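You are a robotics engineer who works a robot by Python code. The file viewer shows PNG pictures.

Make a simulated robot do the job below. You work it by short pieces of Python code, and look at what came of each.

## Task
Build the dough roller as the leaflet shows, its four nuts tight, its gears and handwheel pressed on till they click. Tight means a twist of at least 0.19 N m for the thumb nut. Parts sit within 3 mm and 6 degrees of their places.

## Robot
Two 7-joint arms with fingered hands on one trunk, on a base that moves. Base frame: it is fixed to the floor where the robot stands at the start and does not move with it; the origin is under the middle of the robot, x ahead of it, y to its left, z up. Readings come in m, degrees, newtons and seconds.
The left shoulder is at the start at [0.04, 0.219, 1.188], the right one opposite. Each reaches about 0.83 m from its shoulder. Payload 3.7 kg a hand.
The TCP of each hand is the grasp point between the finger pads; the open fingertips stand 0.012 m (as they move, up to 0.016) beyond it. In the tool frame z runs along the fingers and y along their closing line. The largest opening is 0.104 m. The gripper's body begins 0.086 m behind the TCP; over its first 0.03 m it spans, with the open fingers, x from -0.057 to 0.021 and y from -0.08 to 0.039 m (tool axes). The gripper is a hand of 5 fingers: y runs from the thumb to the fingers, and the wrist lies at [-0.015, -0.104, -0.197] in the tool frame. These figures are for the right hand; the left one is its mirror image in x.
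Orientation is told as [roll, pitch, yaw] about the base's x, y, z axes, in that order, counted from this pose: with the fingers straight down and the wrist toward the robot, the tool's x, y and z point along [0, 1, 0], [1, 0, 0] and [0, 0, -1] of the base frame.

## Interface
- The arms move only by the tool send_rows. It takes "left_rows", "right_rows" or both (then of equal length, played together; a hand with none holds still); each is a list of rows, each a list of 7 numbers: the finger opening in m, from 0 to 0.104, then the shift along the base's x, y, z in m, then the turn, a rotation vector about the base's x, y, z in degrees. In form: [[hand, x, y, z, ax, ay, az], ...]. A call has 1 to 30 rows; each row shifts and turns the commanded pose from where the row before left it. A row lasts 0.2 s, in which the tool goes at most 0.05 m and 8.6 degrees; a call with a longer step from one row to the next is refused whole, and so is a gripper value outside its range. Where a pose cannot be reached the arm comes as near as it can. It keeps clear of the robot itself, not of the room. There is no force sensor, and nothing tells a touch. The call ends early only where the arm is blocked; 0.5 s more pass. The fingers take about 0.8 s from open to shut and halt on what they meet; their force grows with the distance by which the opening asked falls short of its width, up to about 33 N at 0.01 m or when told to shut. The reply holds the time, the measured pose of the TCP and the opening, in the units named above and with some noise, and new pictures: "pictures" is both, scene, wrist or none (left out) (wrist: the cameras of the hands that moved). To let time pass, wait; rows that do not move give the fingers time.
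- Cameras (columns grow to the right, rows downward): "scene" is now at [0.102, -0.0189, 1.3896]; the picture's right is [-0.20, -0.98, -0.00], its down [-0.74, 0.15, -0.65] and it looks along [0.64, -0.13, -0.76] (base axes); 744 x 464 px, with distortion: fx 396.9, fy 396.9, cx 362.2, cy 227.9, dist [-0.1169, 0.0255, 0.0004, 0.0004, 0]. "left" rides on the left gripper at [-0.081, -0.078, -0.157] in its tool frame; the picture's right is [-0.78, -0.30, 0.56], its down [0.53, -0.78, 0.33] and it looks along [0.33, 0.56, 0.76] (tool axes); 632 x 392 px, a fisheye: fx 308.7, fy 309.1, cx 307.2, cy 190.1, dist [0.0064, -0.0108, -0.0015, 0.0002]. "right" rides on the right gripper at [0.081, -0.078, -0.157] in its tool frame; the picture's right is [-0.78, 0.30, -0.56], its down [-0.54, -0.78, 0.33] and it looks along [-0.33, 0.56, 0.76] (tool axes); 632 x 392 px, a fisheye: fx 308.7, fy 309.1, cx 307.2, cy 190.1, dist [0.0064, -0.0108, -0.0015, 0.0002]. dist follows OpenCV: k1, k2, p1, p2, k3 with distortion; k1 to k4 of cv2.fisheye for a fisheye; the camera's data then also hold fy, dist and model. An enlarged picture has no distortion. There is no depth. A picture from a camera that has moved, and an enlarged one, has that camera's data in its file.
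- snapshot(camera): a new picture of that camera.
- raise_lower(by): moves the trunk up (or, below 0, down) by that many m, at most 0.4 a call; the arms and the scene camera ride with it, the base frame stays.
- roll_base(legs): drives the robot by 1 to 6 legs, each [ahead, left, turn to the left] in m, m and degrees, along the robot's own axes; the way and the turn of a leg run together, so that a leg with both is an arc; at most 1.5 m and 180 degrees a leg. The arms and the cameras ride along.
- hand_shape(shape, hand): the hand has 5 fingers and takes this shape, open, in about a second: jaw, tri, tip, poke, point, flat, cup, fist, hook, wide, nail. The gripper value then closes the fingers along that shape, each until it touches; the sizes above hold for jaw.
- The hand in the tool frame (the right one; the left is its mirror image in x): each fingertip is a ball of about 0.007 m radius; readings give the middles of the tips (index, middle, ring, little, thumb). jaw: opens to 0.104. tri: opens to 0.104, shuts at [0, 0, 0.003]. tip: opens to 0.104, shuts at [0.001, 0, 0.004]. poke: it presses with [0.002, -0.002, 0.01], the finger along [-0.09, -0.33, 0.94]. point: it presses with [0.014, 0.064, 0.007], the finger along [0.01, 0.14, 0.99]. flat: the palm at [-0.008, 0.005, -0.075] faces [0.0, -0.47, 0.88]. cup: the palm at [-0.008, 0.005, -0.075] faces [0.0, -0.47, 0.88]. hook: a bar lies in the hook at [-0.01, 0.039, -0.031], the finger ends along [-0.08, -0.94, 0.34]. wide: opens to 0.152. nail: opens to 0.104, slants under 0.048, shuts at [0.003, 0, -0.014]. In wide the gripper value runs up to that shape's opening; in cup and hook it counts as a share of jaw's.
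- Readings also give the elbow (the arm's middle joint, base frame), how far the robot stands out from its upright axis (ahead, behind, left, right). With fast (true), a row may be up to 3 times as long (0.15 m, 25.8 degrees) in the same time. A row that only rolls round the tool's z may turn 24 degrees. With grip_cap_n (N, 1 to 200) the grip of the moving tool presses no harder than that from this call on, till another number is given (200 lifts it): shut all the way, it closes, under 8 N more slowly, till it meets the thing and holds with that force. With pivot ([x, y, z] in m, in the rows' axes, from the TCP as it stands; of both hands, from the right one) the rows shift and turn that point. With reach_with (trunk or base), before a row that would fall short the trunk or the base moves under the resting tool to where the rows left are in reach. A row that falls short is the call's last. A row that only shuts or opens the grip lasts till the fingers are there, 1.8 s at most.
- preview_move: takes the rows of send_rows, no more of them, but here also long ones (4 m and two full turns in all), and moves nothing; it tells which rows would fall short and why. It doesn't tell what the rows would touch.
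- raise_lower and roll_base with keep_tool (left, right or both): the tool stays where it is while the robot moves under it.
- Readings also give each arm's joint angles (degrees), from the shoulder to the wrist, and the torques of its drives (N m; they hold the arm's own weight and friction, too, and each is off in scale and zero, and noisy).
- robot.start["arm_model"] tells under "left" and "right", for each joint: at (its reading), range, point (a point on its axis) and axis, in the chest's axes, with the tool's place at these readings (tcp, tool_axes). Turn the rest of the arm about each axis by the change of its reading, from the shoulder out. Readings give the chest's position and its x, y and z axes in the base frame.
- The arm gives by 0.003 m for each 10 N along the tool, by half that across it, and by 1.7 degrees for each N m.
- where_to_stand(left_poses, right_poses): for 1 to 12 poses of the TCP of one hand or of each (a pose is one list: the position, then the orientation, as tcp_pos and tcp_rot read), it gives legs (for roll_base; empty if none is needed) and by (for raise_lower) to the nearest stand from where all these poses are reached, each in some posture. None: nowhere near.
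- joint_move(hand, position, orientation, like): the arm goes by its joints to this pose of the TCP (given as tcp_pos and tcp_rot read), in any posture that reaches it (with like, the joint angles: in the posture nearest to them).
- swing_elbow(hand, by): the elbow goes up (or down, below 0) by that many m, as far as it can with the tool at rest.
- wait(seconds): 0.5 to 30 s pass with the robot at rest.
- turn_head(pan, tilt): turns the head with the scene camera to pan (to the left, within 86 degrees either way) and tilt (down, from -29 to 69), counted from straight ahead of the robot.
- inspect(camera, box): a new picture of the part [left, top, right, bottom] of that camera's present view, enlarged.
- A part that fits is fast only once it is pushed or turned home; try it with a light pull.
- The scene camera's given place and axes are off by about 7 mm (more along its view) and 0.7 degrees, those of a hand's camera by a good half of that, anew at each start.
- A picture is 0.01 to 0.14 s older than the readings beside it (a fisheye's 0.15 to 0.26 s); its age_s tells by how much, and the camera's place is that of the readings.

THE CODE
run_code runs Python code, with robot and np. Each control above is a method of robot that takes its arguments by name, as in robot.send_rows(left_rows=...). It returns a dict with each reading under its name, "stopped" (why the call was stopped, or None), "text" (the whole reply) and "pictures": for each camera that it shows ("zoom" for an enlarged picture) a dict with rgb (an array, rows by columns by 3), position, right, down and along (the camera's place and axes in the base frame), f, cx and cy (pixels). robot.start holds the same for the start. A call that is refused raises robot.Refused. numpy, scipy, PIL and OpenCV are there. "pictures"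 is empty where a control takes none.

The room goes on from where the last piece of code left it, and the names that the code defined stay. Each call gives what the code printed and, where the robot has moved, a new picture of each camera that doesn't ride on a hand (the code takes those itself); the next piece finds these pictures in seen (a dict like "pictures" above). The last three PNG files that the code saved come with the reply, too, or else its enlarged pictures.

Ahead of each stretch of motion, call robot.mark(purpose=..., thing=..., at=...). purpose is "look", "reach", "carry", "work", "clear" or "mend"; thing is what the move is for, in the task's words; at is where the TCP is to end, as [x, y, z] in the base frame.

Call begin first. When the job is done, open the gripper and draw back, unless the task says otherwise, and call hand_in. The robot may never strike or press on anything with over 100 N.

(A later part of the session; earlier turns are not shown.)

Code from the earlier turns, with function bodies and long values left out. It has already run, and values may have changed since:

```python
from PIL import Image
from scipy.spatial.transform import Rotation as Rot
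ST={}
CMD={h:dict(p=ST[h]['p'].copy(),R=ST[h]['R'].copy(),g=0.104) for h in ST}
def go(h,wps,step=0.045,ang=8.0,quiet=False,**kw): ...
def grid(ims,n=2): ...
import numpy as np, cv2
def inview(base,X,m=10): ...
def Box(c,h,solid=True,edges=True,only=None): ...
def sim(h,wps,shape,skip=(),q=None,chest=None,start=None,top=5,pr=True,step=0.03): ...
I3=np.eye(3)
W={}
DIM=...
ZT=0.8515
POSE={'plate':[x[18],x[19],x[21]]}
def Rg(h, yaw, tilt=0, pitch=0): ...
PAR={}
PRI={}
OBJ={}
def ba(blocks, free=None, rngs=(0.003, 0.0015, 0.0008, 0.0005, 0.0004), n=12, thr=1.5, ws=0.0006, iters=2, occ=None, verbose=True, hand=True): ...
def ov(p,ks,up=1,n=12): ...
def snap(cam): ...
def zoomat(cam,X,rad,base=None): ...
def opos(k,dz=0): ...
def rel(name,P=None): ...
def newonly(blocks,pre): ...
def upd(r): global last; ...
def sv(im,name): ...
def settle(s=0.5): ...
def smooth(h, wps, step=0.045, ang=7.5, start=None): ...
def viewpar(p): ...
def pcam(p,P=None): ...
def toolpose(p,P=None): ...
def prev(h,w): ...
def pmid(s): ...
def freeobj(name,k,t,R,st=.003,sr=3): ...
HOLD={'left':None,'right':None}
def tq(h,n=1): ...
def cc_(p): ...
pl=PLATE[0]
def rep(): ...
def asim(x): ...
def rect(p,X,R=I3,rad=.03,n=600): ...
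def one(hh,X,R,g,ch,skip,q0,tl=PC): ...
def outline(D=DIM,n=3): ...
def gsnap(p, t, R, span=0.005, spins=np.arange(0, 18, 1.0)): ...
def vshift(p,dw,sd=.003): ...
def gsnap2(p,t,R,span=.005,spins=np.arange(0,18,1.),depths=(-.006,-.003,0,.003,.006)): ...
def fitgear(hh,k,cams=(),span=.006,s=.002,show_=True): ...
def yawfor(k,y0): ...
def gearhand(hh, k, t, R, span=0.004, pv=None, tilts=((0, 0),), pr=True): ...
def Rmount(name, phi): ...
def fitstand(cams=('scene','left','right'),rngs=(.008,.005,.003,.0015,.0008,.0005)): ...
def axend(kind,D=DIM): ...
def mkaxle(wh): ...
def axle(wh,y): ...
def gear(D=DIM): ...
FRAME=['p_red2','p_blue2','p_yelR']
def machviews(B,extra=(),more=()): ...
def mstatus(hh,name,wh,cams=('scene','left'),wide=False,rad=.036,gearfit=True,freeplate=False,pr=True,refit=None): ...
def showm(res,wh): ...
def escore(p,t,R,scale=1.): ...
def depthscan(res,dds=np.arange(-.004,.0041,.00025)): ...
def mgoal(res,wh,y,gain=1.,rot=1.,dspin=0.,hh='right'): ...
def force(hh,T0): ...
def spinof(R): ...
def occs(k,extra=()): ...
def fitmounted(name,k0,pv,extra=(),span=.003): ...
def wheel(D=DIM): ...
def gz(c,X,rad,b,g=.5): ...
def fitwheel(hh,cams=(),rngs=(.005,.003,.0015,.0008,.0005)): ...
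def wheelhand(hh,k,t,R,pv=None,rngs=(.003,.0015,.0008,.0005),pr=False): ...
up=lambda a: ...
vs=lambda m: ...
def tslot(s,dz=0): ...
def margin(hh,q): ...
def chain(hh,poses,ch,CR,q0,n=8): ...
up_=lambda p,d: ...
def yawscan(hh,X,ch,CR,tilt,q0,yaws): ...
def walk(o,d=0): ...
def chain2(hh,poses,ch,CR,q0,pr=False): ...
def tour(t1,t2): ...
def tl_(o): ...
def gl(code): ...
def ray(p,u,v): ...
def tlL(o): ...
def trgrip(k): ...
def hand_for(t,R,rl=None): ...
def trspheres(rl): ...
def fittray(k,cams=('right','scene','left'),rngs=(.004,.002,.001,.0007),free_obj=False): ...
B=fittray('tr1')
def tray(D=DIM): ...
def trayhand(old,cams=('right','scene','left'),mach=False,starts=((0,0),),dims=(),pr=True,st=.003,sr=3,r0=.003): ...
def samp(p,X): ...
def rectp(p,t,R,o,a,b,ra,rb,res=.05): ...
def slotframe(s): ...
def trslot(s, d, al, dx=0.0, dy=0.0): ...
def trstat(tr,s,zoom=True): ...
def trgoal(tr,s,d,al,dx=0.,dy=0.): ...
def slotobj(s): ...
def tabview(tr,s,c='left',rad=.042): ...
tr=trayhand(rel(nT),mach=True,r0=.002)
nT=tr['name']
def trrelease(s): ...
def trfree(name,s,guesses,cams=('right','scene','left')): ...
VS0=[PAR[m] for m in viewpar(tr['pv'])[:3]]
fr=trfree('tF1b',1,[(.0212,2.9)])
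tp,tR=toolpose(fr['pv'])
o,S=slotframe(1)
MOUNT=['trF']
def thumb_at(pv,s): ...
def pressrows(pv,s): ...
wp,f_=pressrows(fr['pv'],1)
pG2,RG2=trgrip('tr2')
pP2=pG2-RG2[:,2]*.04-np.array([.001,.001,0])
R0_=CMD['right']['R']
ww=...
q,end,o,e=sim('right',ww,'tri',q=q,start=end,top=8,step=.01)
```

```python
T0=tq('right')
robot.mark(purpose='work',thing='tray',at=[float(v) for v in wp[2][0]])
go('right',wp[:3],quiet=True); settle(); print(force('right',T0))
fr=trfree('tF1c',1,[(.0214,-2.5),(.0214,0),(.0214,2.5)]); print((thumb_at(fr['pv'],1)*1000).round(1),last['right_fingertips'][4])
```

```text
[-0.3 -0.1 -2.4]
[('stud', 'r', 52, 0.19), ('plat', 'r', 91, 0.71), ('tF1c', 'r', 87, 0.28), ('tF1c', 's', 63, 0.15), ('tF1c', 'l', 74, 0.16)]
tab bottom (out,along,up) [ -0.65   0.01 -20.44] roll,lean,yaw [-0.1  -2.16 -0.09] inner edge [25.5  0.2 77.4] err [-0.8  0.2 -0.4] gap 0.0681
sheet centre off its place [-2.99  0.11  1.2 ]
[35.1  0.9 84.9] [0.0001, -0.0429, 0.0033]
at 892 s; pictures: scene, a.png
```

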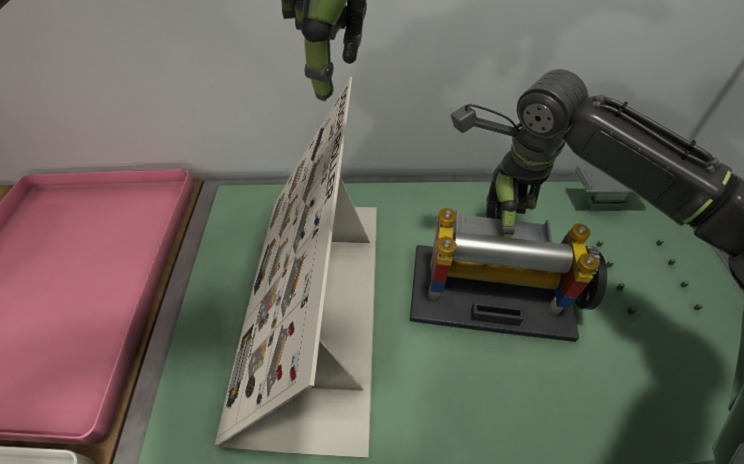

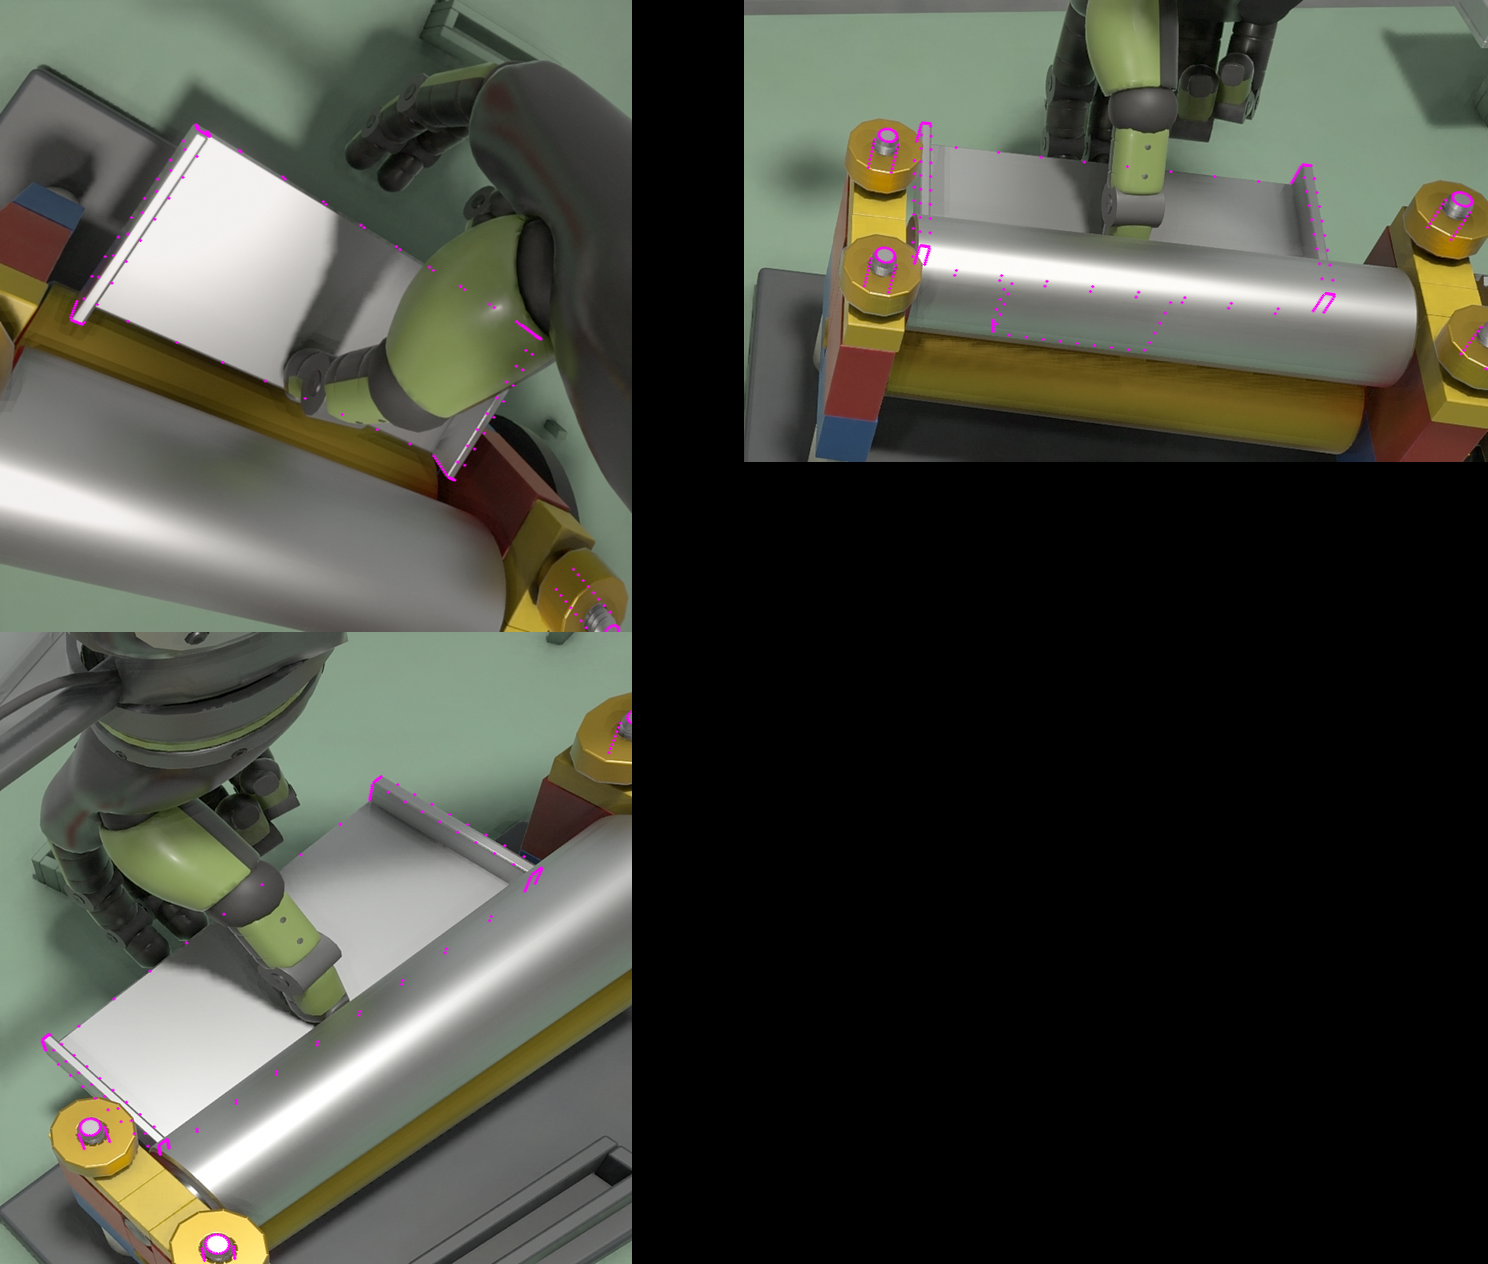

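```python
robot.mark(purpose='clear',thing='tray',at=[float(v) for v in f_(43,112)])
go('right',[(f_(38.5,90),None,None,.0016)]+smooth('right',[(f_(43,112),R0_,None),(np.array([.745,-.27,.995]),Rg('right',-6,0,-24),.074),(pP2+[0,.04,.028],None,.078),(pP2,RG2,.078)],start=dict(p=f_(38.5,90),R=R0_,g=.07))[:2],quiet=True,ang=8.5) if False else None
ww=smooth('right',[(f_(43,112),R0_,None),(np.array([.745,-.27,.995]),Rg('right',-6,0,-24),.074),(pP2+[0,.04,.028],None,.078),(pP2,RG2,.078)],start=dict(p=f_(38.5,90),R=R0_,g=.07))
go('right',[(f_(38.5,90),None,None,.0016),(f_(42,104),None,None,.015)],quiet=True)
robot.mark(purpose='reach',thing='tray',at=[float(v) for v in pG2])
ww=smooth('right',[(f_(50,125),R0_,None),(np.array([.745,-.27,.998]),Rg('right',-6,0,-24),.074),(pP2+[0,.04,.028],None,.078),(pP2,RG2,.078)])
q,end,o,e=sim('right',ww,'tri',top=5,step=.01); assert o[0][0]>4
go('right',ww,ang=8.5); settle()
fr=trfree('tF1d',1,[(.0214,0),(.0214,2.5)],cams=('scene','left')); import shutil; shutil.copy('a.png','b.png')
B=fittray('tr2'); tp,tR=toolpose(B['right']); print('tp-read',((tp-ST['right']['p'])*1000).round(1),'rot',np.degrees(Rot.from_matrix(tR@RG2.T).as_rotvec()).round(2),'to go',(tR.T@(pG2-tp)*1000).round(1))
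```

```text
right n 40 ikerr 0.000 q [ 75.  56. -57.  38.  72. -76. -12.] elbow [ 0.49 -0.37  1.15] [(3, 'trF', 'thumbtip', 0), (15, 'tray2', 'middletip', 39), (20, 'backwall', 'palm', 34), (25, 'rollS', 'thumb', 0), (30, 'rollG', 'thumbtip', 0)]
Traceback (most recent call last):
  File "code351", line 7, in <module>
    q,end,o,e=sim('right',ww,'tri',top=5,step=.01); assert o[0][0]>4
                                                           ^^^^^^^^^
AssertionError
at 895 s; pictures: scene
```

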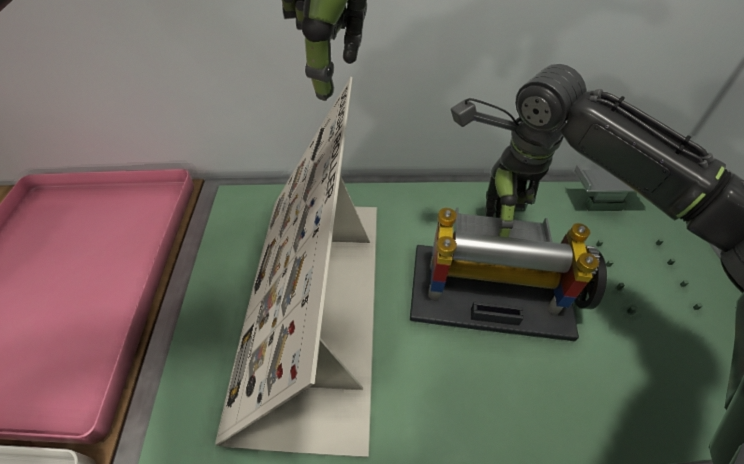

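```python
print(force('right',T0),CMD['right']['p'],ST['right']['p'],last['right_fingertips'])
fr=trfree('tF1e',1,[(.0214,0),(.0214,2.5),(.0214,-2.5)]); print((thumb_at(fr['pv'],1)*1000).round(1))
```

```text
[ 5.2  0.2 -8.8] [ 0.7017 -0.1769  0.9233] [ 0.6994 -0.1756  0.9264] [[0.0096, 0.0414, 0.0042], [-0.0084, 0.0423, 0.0048], [-0.0257, -0.0077, -0.0552], [-0.0361, -0.0084, -0.0618], [0.0003, -0.0395, 0.0034]]
[('stud', 'r', 50, 0.14), ('plat', 'r', 87, 0.71), ('tF1e', 'r', 92, 0.16), ('tF1e', 's', 70, 0.26), ('tF1e', 'l', 123, 0.2)]
tab bottom (out,along,up) [  1.06   0.08 -20.98] roll,lean,yaw [-0.07 -0.03 -0.07] inner edge [29.6  0.2 77.8] err [-2.5  0.9  3.1] gap 0.0667
sheet centre off its place [1.02 0.14 0.49]
[47.5  2.  84.5]
at 895 s; pictures: a.png
```

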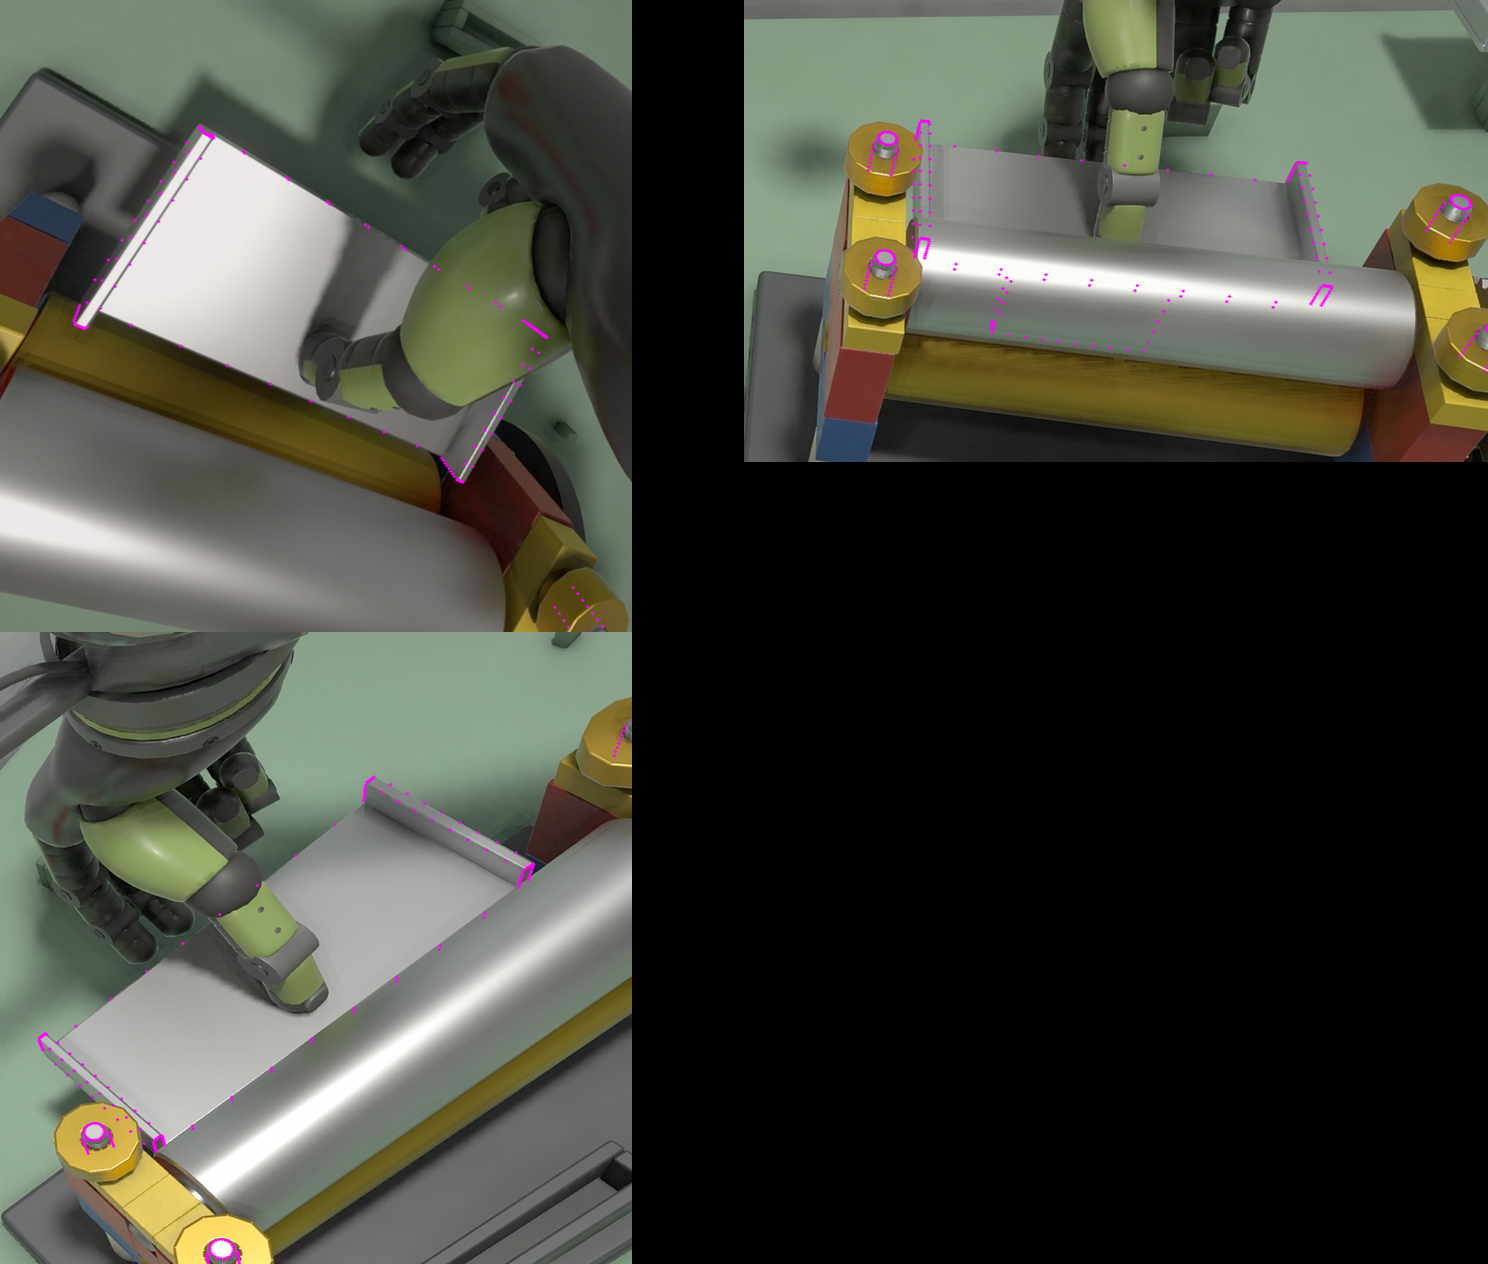

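```python
o,S=slotframe(1); c0=CMD['right']['p'].copy(); W['trF']=OBJ[fr['kk']][0](PAR)
l1=c0+S@np.array([-.004,0,.006]); l2=c0+S@np.array([-.003,0,.02]); l3=c0+S@np.array([.004,0,.045])
ww=smooth('right',[(l3,R0_,None),(np.array([.748,-.27,.998]),Rg('right',-6,0,-24),.074),(pP2+[0,.04,.028],None,.078),(pP2,RG2,.078)],start=dict(p=l2,R=R0_,g=.07))
q,end,oo,e=sim('right',ww,'tri',top=5,step=.01,start=dict(p=l2,R=R0_,g=.07)); print(c0,l1,l2,l3)
assert oo[0][0]>4
robot.mark(purpose='reach',thing='tray',at=[float(v) for v in pG2])
go('right',[(l1,None,None,.004),(l2,None,None,.015)]+ww,ang=8.5); settle()
fr=trfree('tF1f',1,[(.0214,0),(.0214,2.5)],cams=('scene','left')); im1=np.asarray(Image.open('a.png')); sv(im1,'b.png')
B=fittray('tr2'); tp,tR=toolpose(B['right']); print('tp-read',((tp-ST['right']['p'])*1000).round(1),'rot',np.degrees(Rot.from_matrix(tR@RG2.T).as_rotvec()).round(2),'to go',(tR.T@(pG2-tp)*1000).round(1))
```

```text
right n 38 ikerr 0.000 q [ 75.  56. -57.  38.  73. -76. -12.] elbow [ 0.49 -0.37  1.15] [(15, 'tray2', 'middletip', 37), (19, 'rollS', 'thumbtip', 0), (20, 'backwall', 'middle', 32), (25, 'trF', 'middletip', 0), (40, 'rollG', 'thumbtip', 0)]
[ 0.7017 -0.1769  0.9233] [ 0.6978 -0.1762  0.9293] [ 0.6987 -0.1764  0.9433] [ 0.7056 -0.1776  0.9683]
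left [0.6278 0.0651 1.2303] [  0.3   0.1 -18.6] gap 0.0499 err [-0.2  0.6  0.4]
right [ 0.8133 -0.4332  0.9458] [ 0.  18.  -0.4] gap 0.0783 err [-2.2  0.6 -3.7]
[('tF1f', 's', 70, 0.09), ('tF1f', 'l', 140, 0.16)]
tab bottom (out,along,up) [ -1.06   0.09 -20.39] roll,lean,yaw [-0.27  3.07 -0.05] inner edge [30.9  0.4 79.6] err [-2.3  0.1 -3.5] gap 0.0783
sheet centre off its place [2.25 0.38 0.67]
[('tr2', 'right', 144, 0.21), ('tr2', 'scene', 220, 0.12), ('tr2', 'left', 222, 0.17)]
tp-read [4.  0.7 1.6] rot [ 0.03  0.23 -0.05] to go [-0.2 -1.2 38.4]
at 899 s; pictures: scene, b.png, a.png
```

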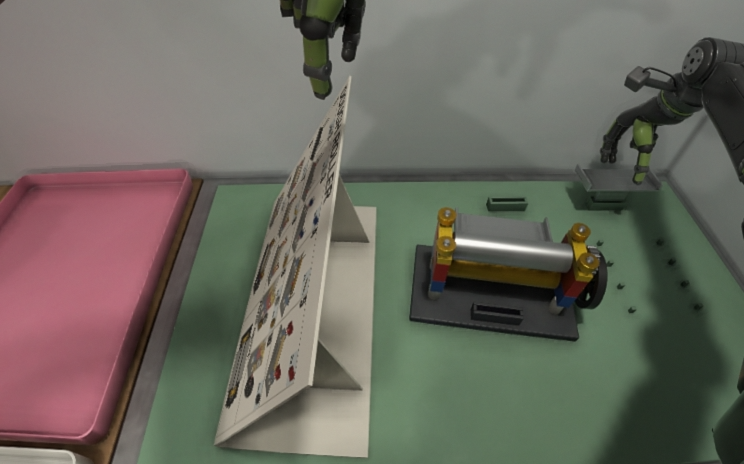

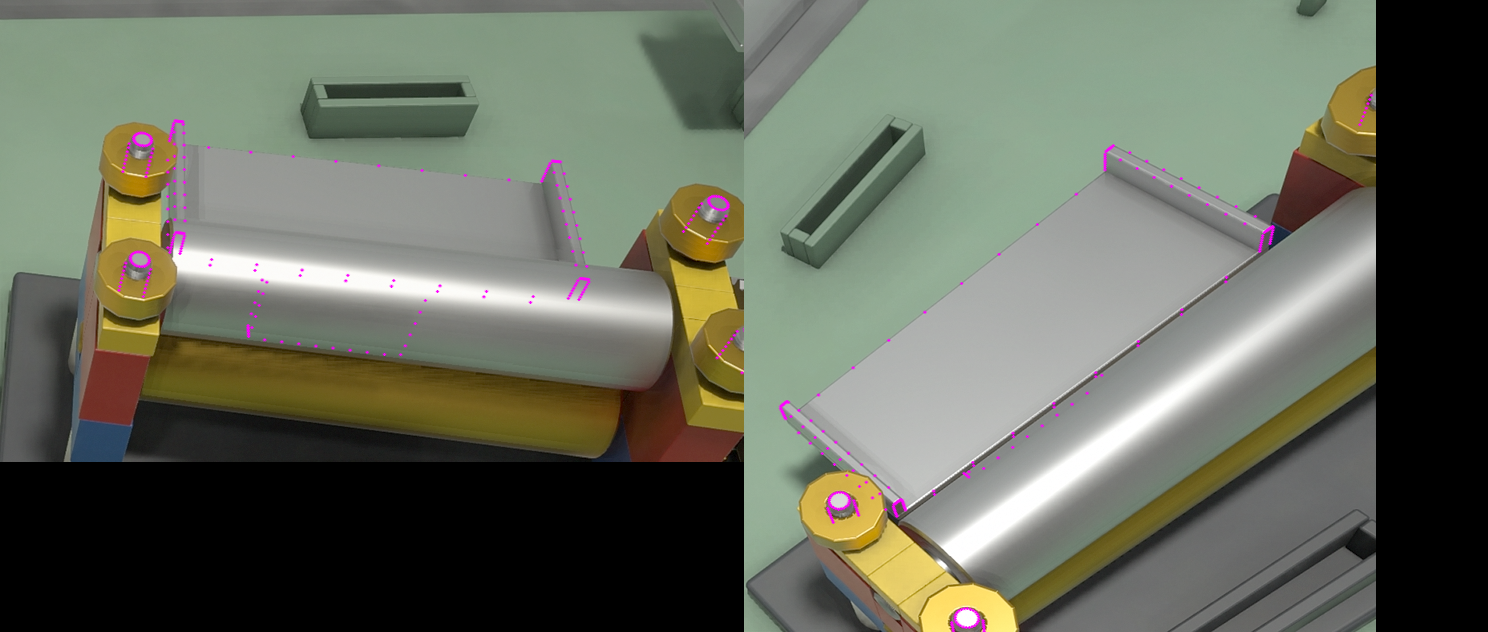

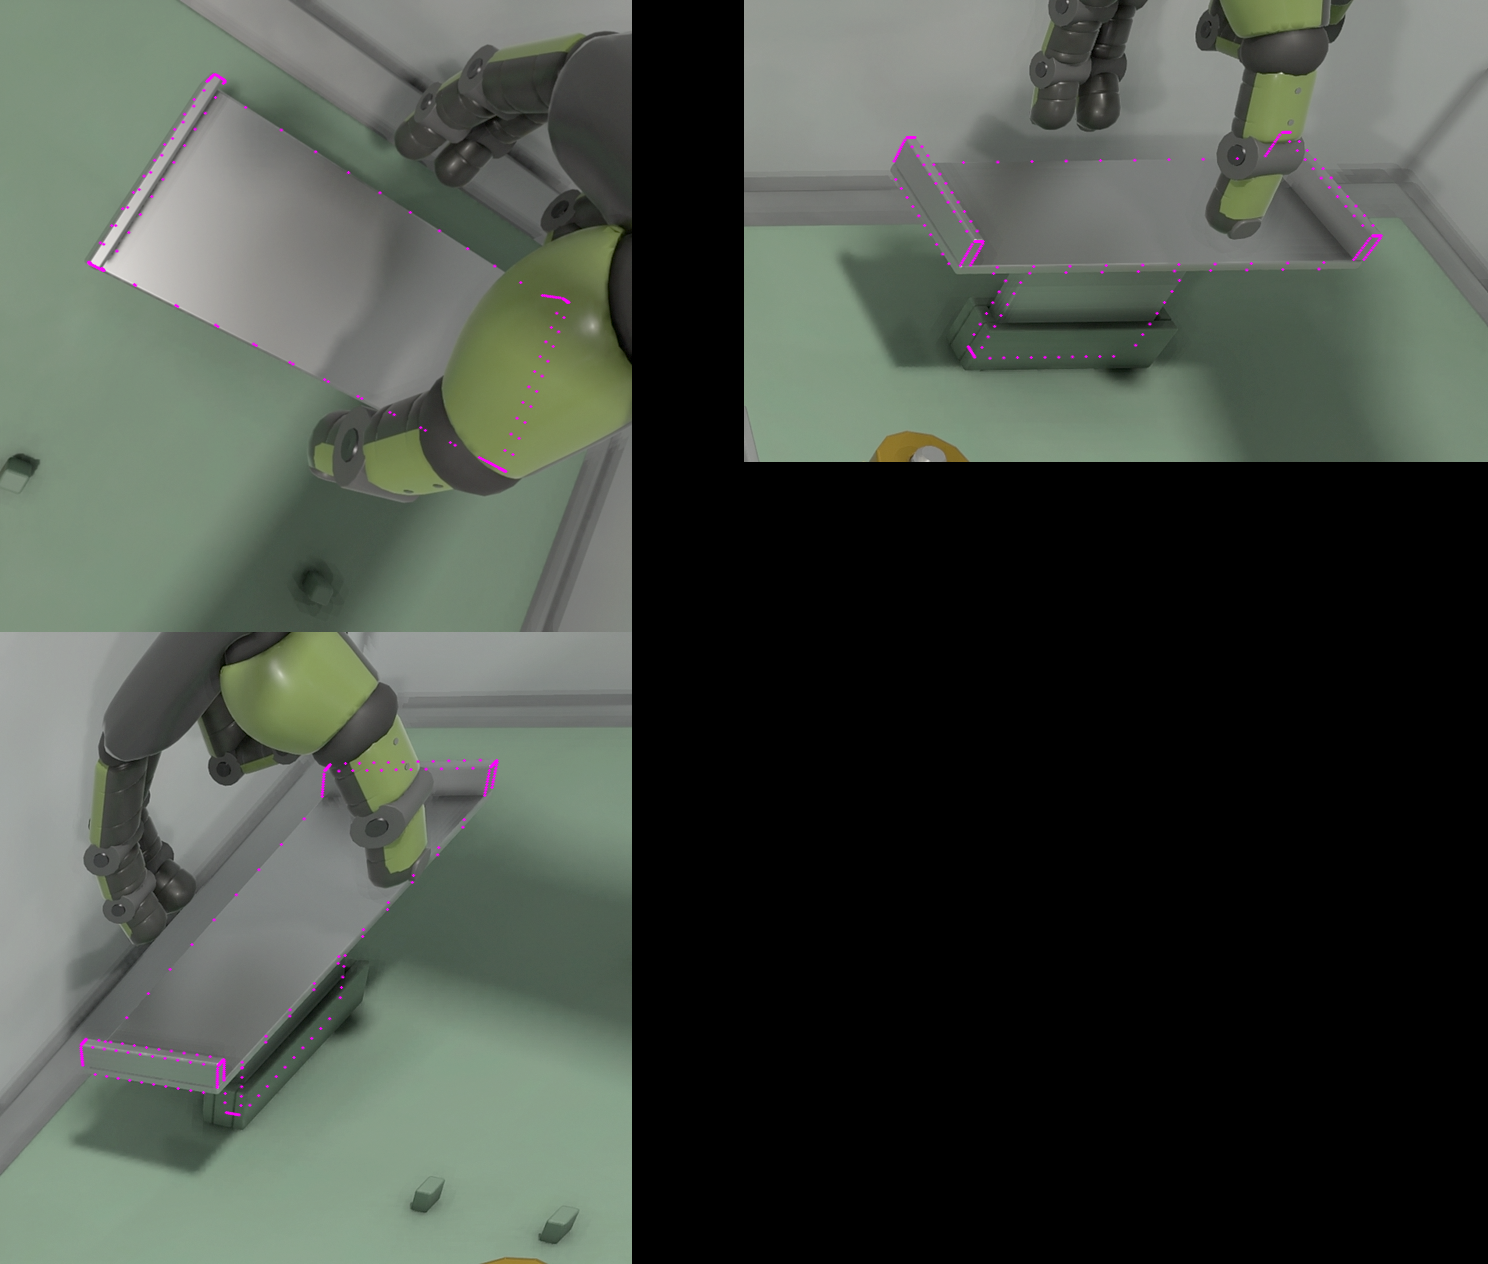

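```python
W['trF']=OBJ[fr['kk']][0](PAR)
p_=CMD['right']['p']+(pG2-tp)+RG2[:,2]*.0005
go('right',[(p_,RG2,.072,.014)],quiet=True); settle()
B=fittray('tr2'); tp,tR=toolpose(B['right']); print('tp-read',((tp-ST['right']['p'])*1000).round(1),'to go',(tR.T@(pG2-tp)*1000).round(1),'err',((ST['right']['p']-CMD['right']['p'])*1000).round(1))
```

```text
[('tr2', 'right', 142, 0.28), ('tr2', 'scene', 218, 0.13), ('tr2', 'left', 190, 0.18)]
tp-read [ 2.3  2.  -0.9] to go [-0.  -0.1  0.4] err [-0.1 -0.9 -0.2]
at 900 s; pictures: scene, a.png
```

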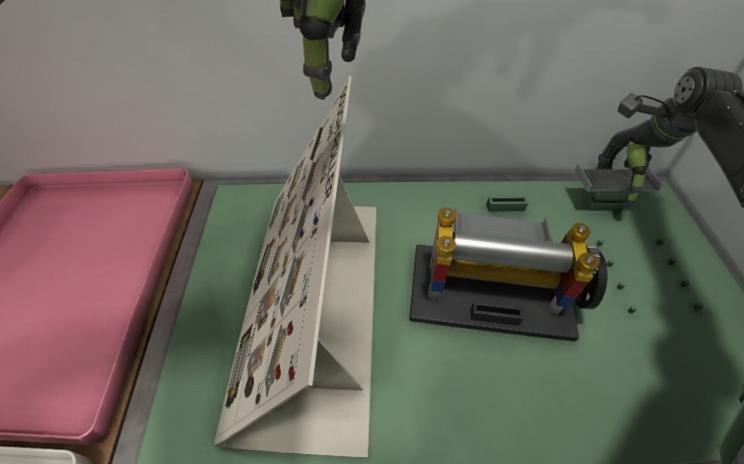

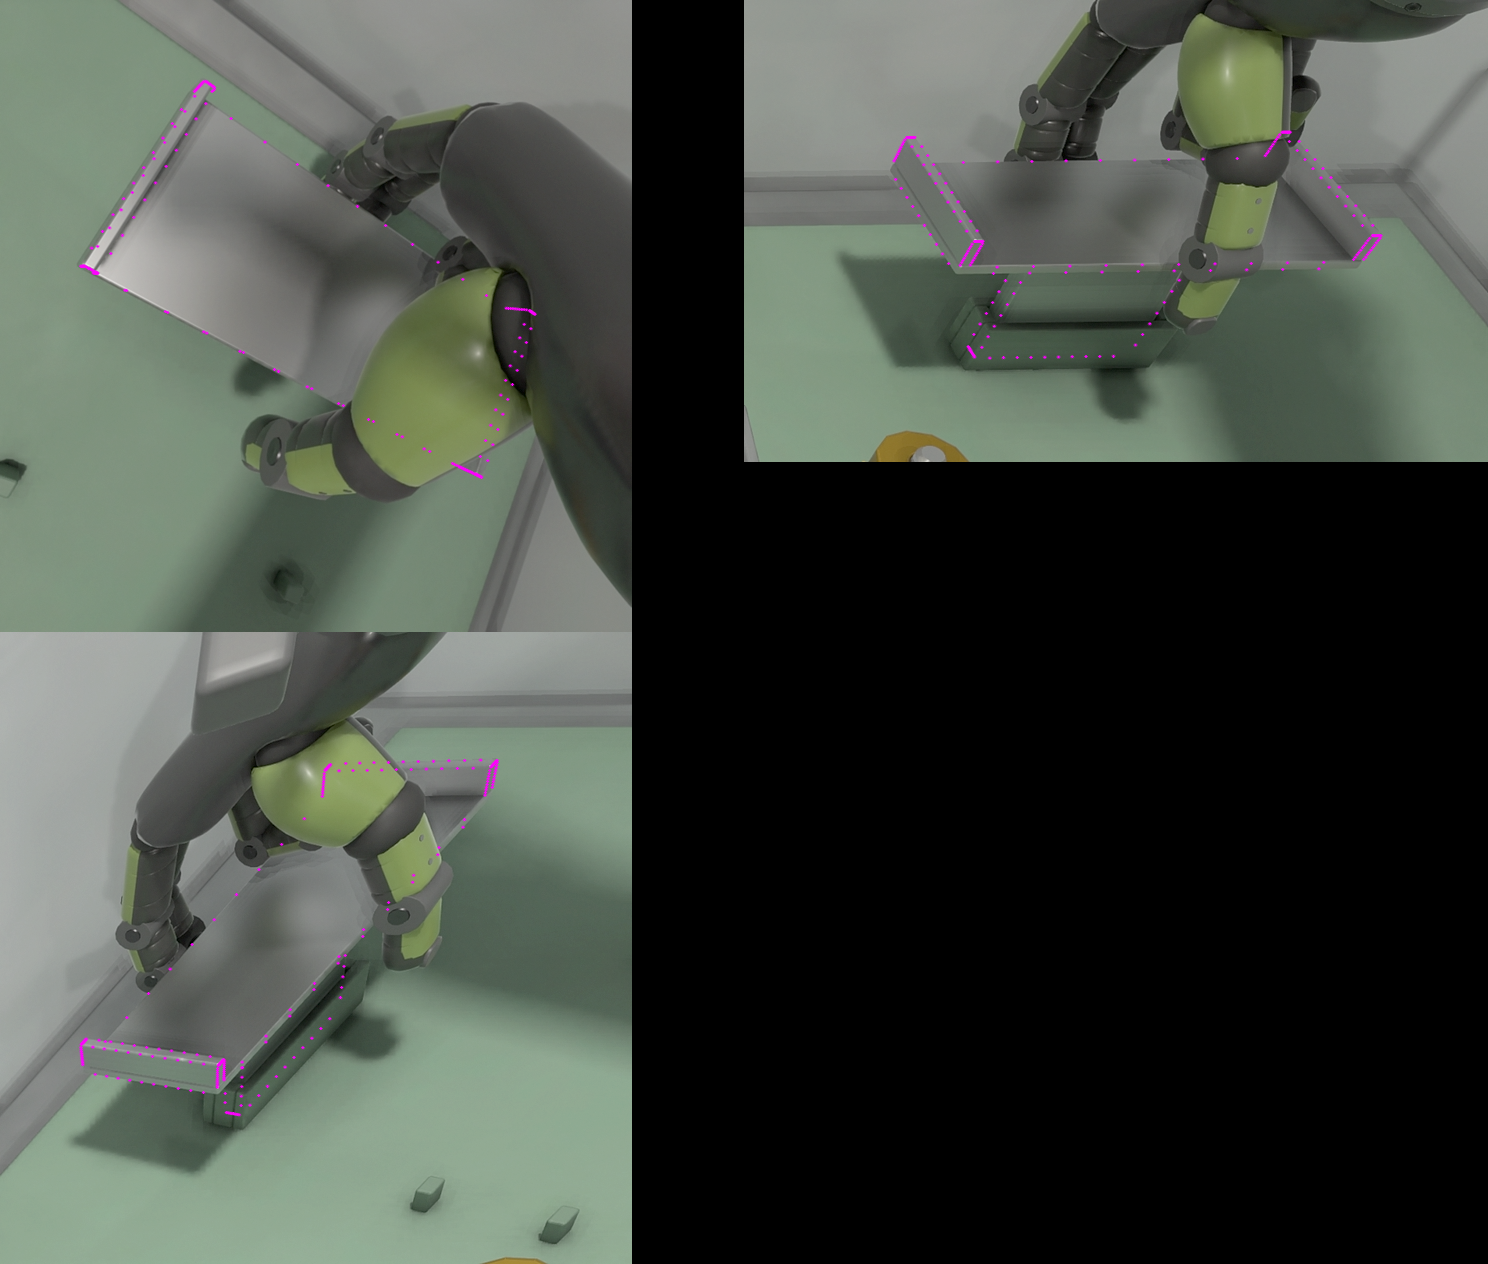

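```python
go('right',[(None,None,0.)],quiet=True,grip_cap_n=10); settle(); print(ST['right']['g'],last['right_fingertips'])
assert .025<ST['right']['g']<.05
p_=CMD['right']['p']+[0,0,.045]
robot.mark(purpose='carry',thing='tray',at=[float(v) for v in tslot(-1,.02)])
go('right',[(p_,None,None,.0075)],quiet=True); settle(); print(ST['right']['g'],last['right_fingertips'])
tr=trayhand(rel(nT),starts=[(a,d) for a in(0,3,6,-3) for d in(0,-.002)]); nT2=tr['name']
```

```text
0.0412 [[0.0093, 0.0307, 0.0038], [-0.0085, 0.0193, 0.0037], [-0.0261, -0.0074, -0.0561], [-0.0363, -0.0083, -0.0625], [0.0001, -0.0321, 0.0026]]
0.0336 [[0.0087, 0.0258, 0.0029], [-0.0092, 0.0145, 0.0026], [-0.0253, -0.0043, -0.0664], [-0.0369, -0.0048, -0.0699], [0.0001, -0.0283, 0.003]]
[('r', 104, 0.19), ('s', 89, 0.5), ('l', 96, 0.56)] near edge in tool [  0.3 -23.9   1.2] beta 18.1 slip [1.  3.2 4.1] [ 5.3 -1.1 -0.6] world rot [ 1.1 -0.5  0.9] z 111.5 tp-read [-1.5  2.6  5.8]
at 905 s; pictures: scene, a.png
```

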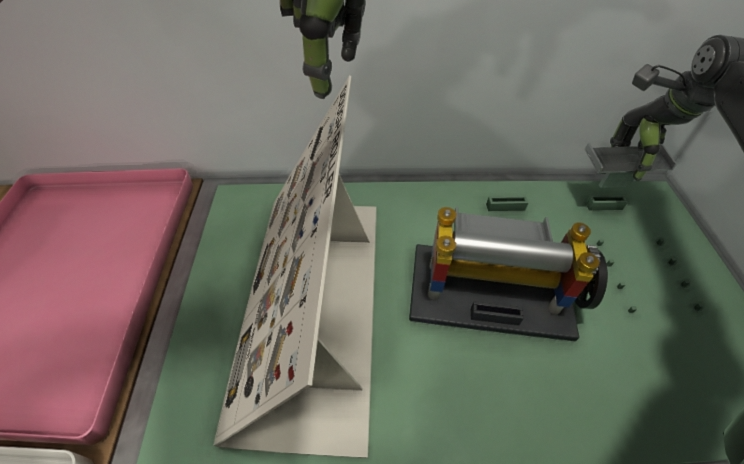

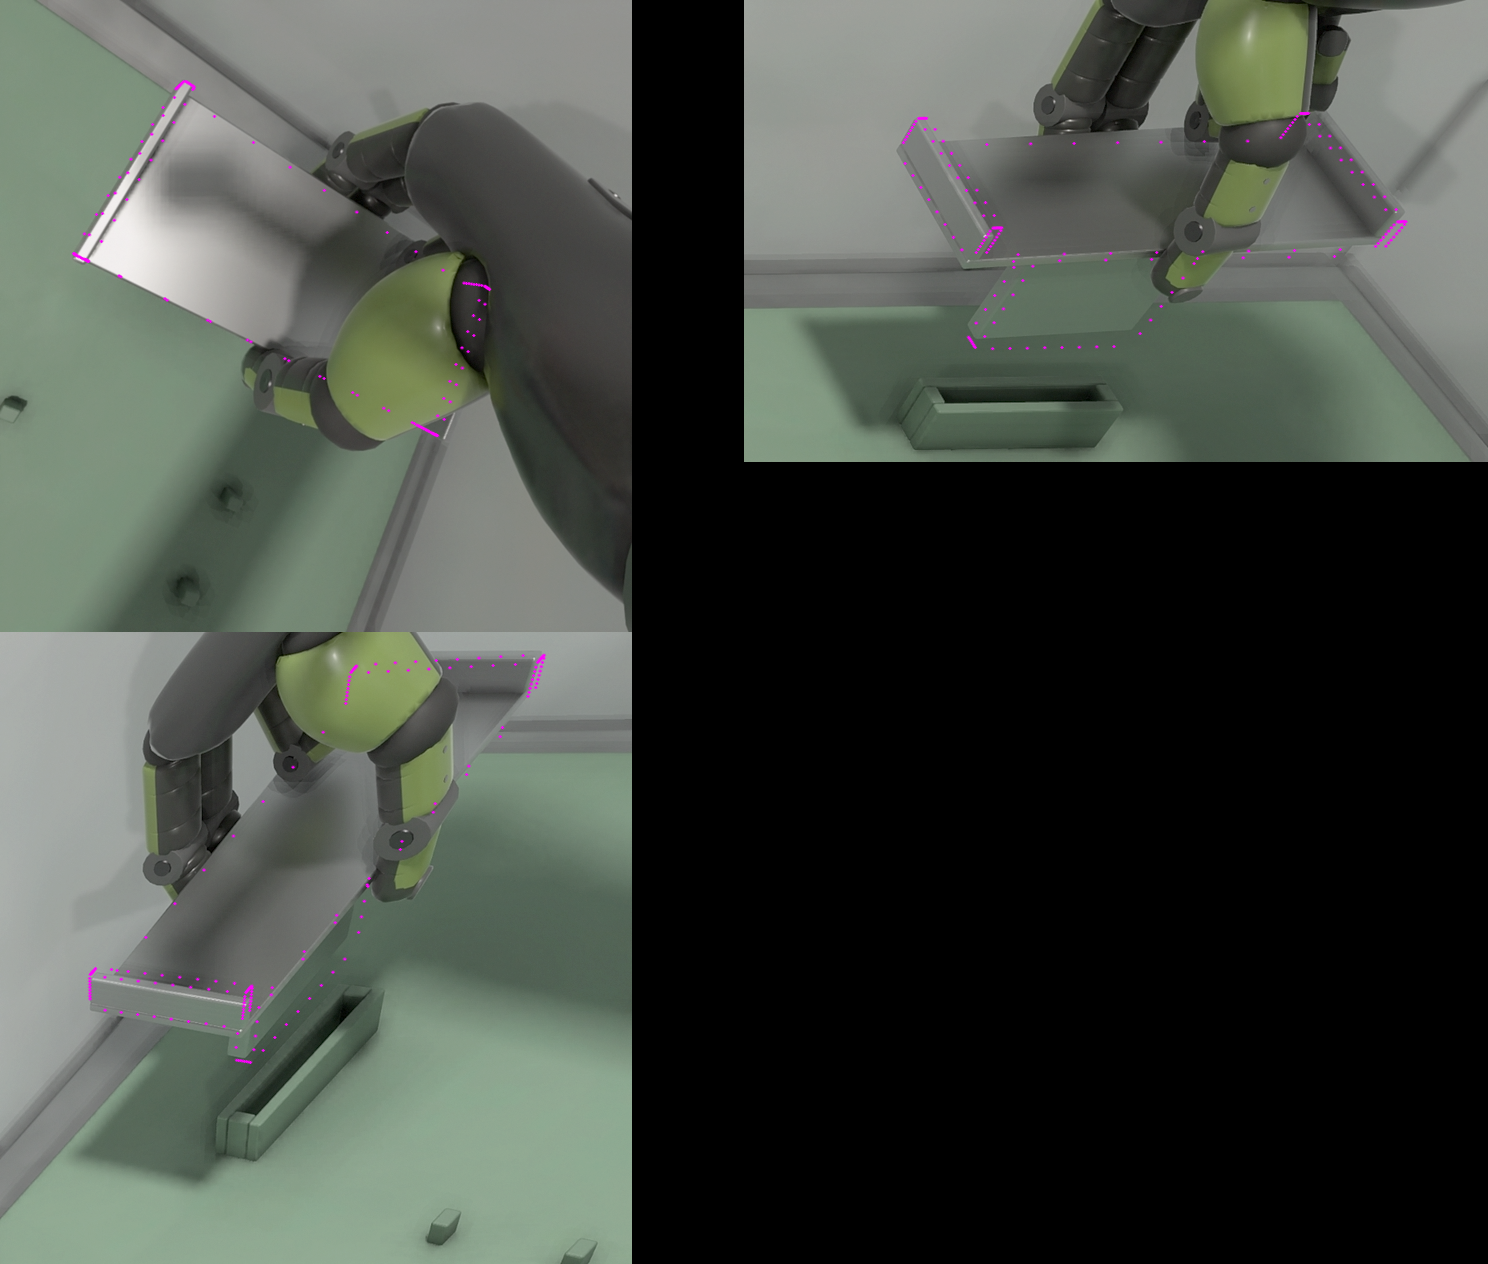

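```python
from scipy.optimize import least_squares
pg=tr['ps']; pv=tr['pv']; vp=viewpar(pv)[:6]
for m,v in zip(vp,[.0015,0,0,0,0,0]): PAR[m]=v
tw,tl_2,tt,lp=DIM['tw'],DIM['tl'],DIM['tt'],DIM['lip']
pts=[(1,(-tw,tl_2,0),(965-744,269)),(1,(-tw,-tl_2,0),(1385-744,243)),(1,(-tw,-tl_2,tt+lp),(1404-744,208)),(1,(-.0098,.0298,-.0617),(975-744,338)),(1,(-.0098,-.0298,-.0617),(1133-744,329)),(1,(tw,tl_2,tt+lp),(912-744,121)),
     (2,(-tw,tl_2,0),(240,1038-632)),(2,(tw,tl_2,0),(91,1010-632)),(2,(tw,tl_2,tt+lp),(90,977-632)),(2,(-.0098,.0298,-.0617),(246,1058-632)),(2,(-tw,-tl_2,tt+lp),(541,654-632))]
def pj(p,X): q=pcam(p); d=X-q['position']; zc=d@q['along']; return np.array([q['cx']+q['f']*(d@q['right'])/zc,q['cy']+q['f']*(d@q['down'])/zc])
_,t,R=OBJ[tr['kk']][0](PAR)
fun=lambda x:np.concatenate([pj(pg[i],t+x[:3]+Rot.from_rotvec(x[3:]).as_matrix()@R@np.array(l))-uv for i,l,uv in pts])
s_=least_squares(fun,np.zeros(6)); print(np.round(s_.fun,1)); t_,R_=t+s_.x[:3],Rot.from_rotvec(s_.x[3:]).as_matrix()@R
tp,tR=toolpose(pv); tr=trayhand((tR.T@(t_-tp),tR.T@R_),starts=[(0,0),(0,.001),(0,-.001)],r0=.002); nT2=tr['name']
```

```text
[-0.9  1.3 -6.9  0.7  3.5  3.6  0.4  2.  -1.4  0.9  1.2 -1.3  1.2 -1.1 -2.5  0.2 -0.8  2.3 -1.5 -1.3 -0.2 -7.3]
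[('r', 26, 0.09), ('s', 169, 0.34), ('l', 150, 0.3)] near edge in tool [  3.  -30.3  -1.3] beta 22.0 slip [-1.8 -2.4  0.4] [0.  0.2 0.2] world rot [-1.4 -4.4  1.8] z 114.9 tp-read [3.2 2.3 2.9]
at 905 s; pictures: a.png
```

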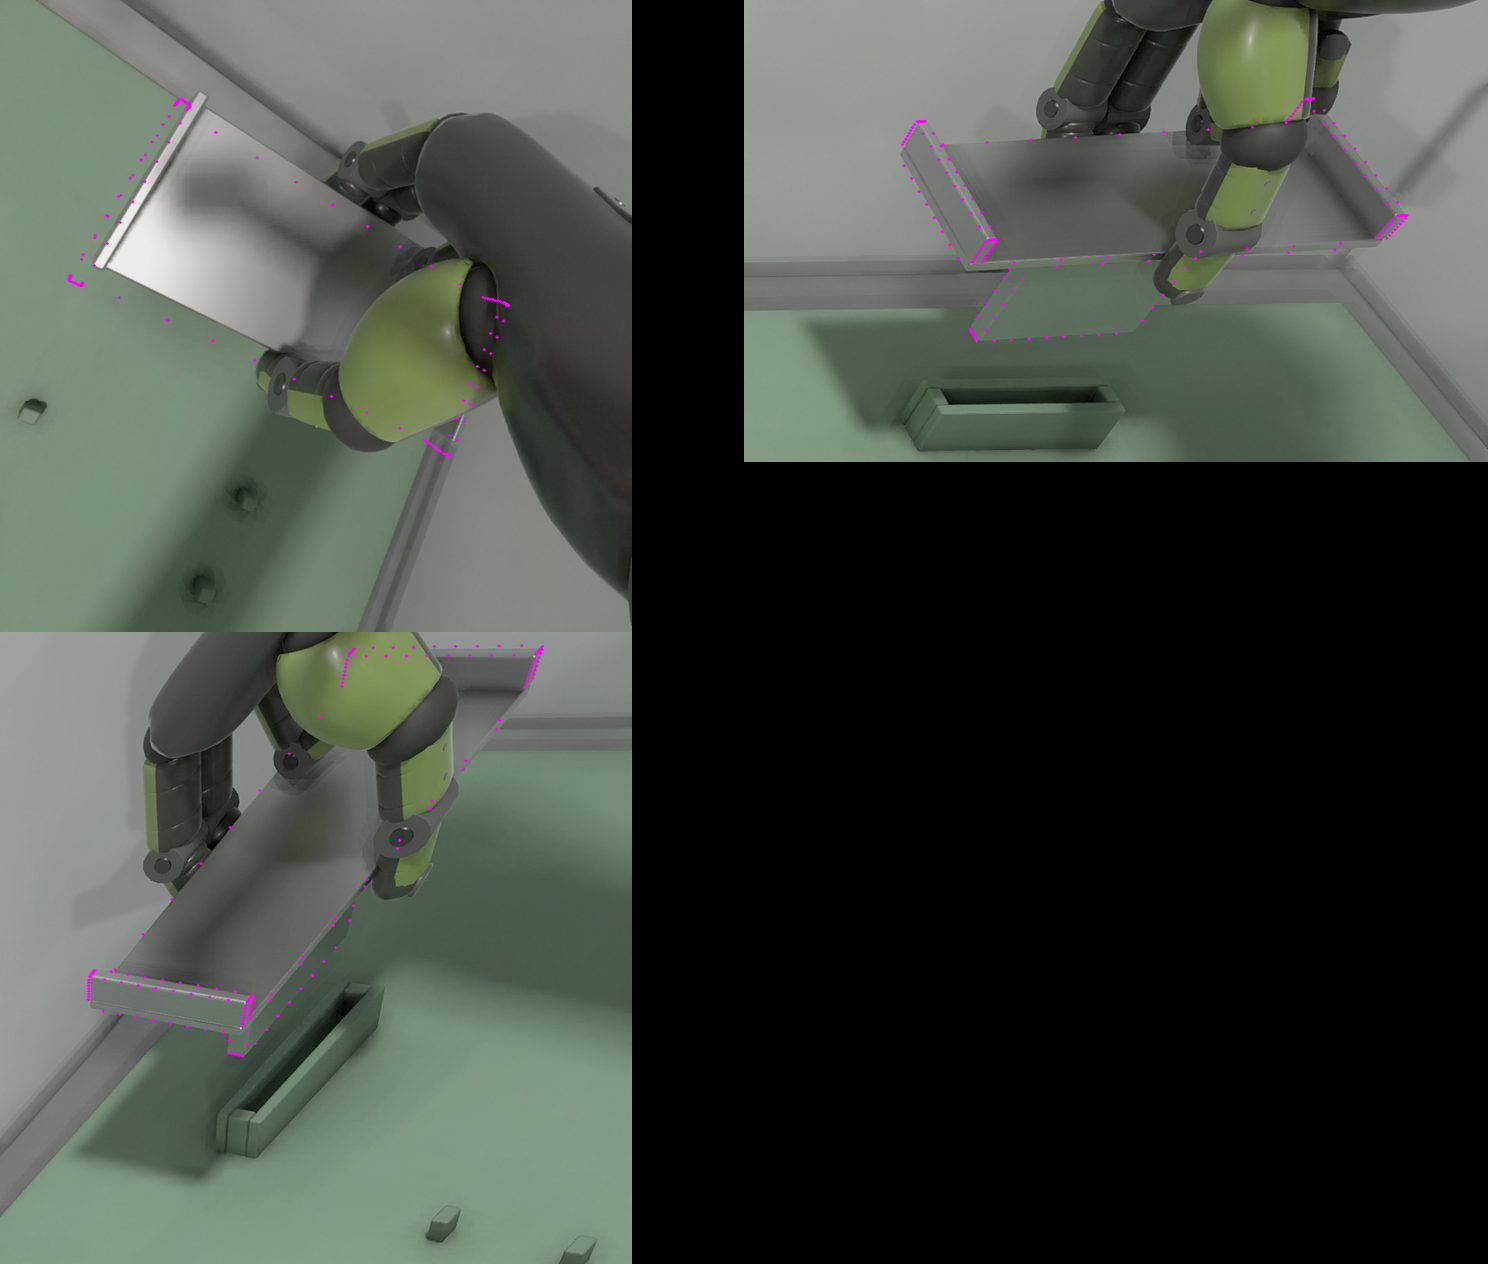

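```python
pg=tr['ps']; pv=tr['pv']; vp=viewpar(pv)[:6]; _,t,R=OBJ[tr['kk']][0](PAR)
pr_=[((-tw,tl_2,tt+lp),(94,264)),((tw,tl_2,tt+lp),(200,92)),((-tw,-tl_2,tt+lp),(451,449))]
def fun(x):
    for m,v in zip(vp[:3],x): PAR[m]=v
    return np.concatenate([pj(pg[0],t+R@np.array(l))-uv for l,uv in pr_]+[x*300])
s_=least_squares(fun,np.zeros(3),x_scale=.001,diff_step=None); fun(s_.x); print(np.round(s_.fun,1),s_.x*1000)
tp,tR=toolpose(pv); tr=trayhand((tR.T@(t-tp),tR.T@R),starts=[(0,0)],r0=.002); nT2=tr['name']
```

```text
[-1.9  4.  -2.6  1.5  5.5 -7.2 -1.3 -0.2 -2.1] [-4.2481 -0.5643 -6.9584]
[('r', 102, 0.28), ('s', 168, 0.39), ('l', 152, 0.33)] near edge in tool [ -0.9 -24.2  -1.3] beta 22.0 slip [-0.2  0.1 -1.1] [0.  0.  0.1] world rot [-1.4 -4.4  1.7] z 114.5 tp-read [-2.3  6.   4.4]
at 905 s; pictures: a.png
```

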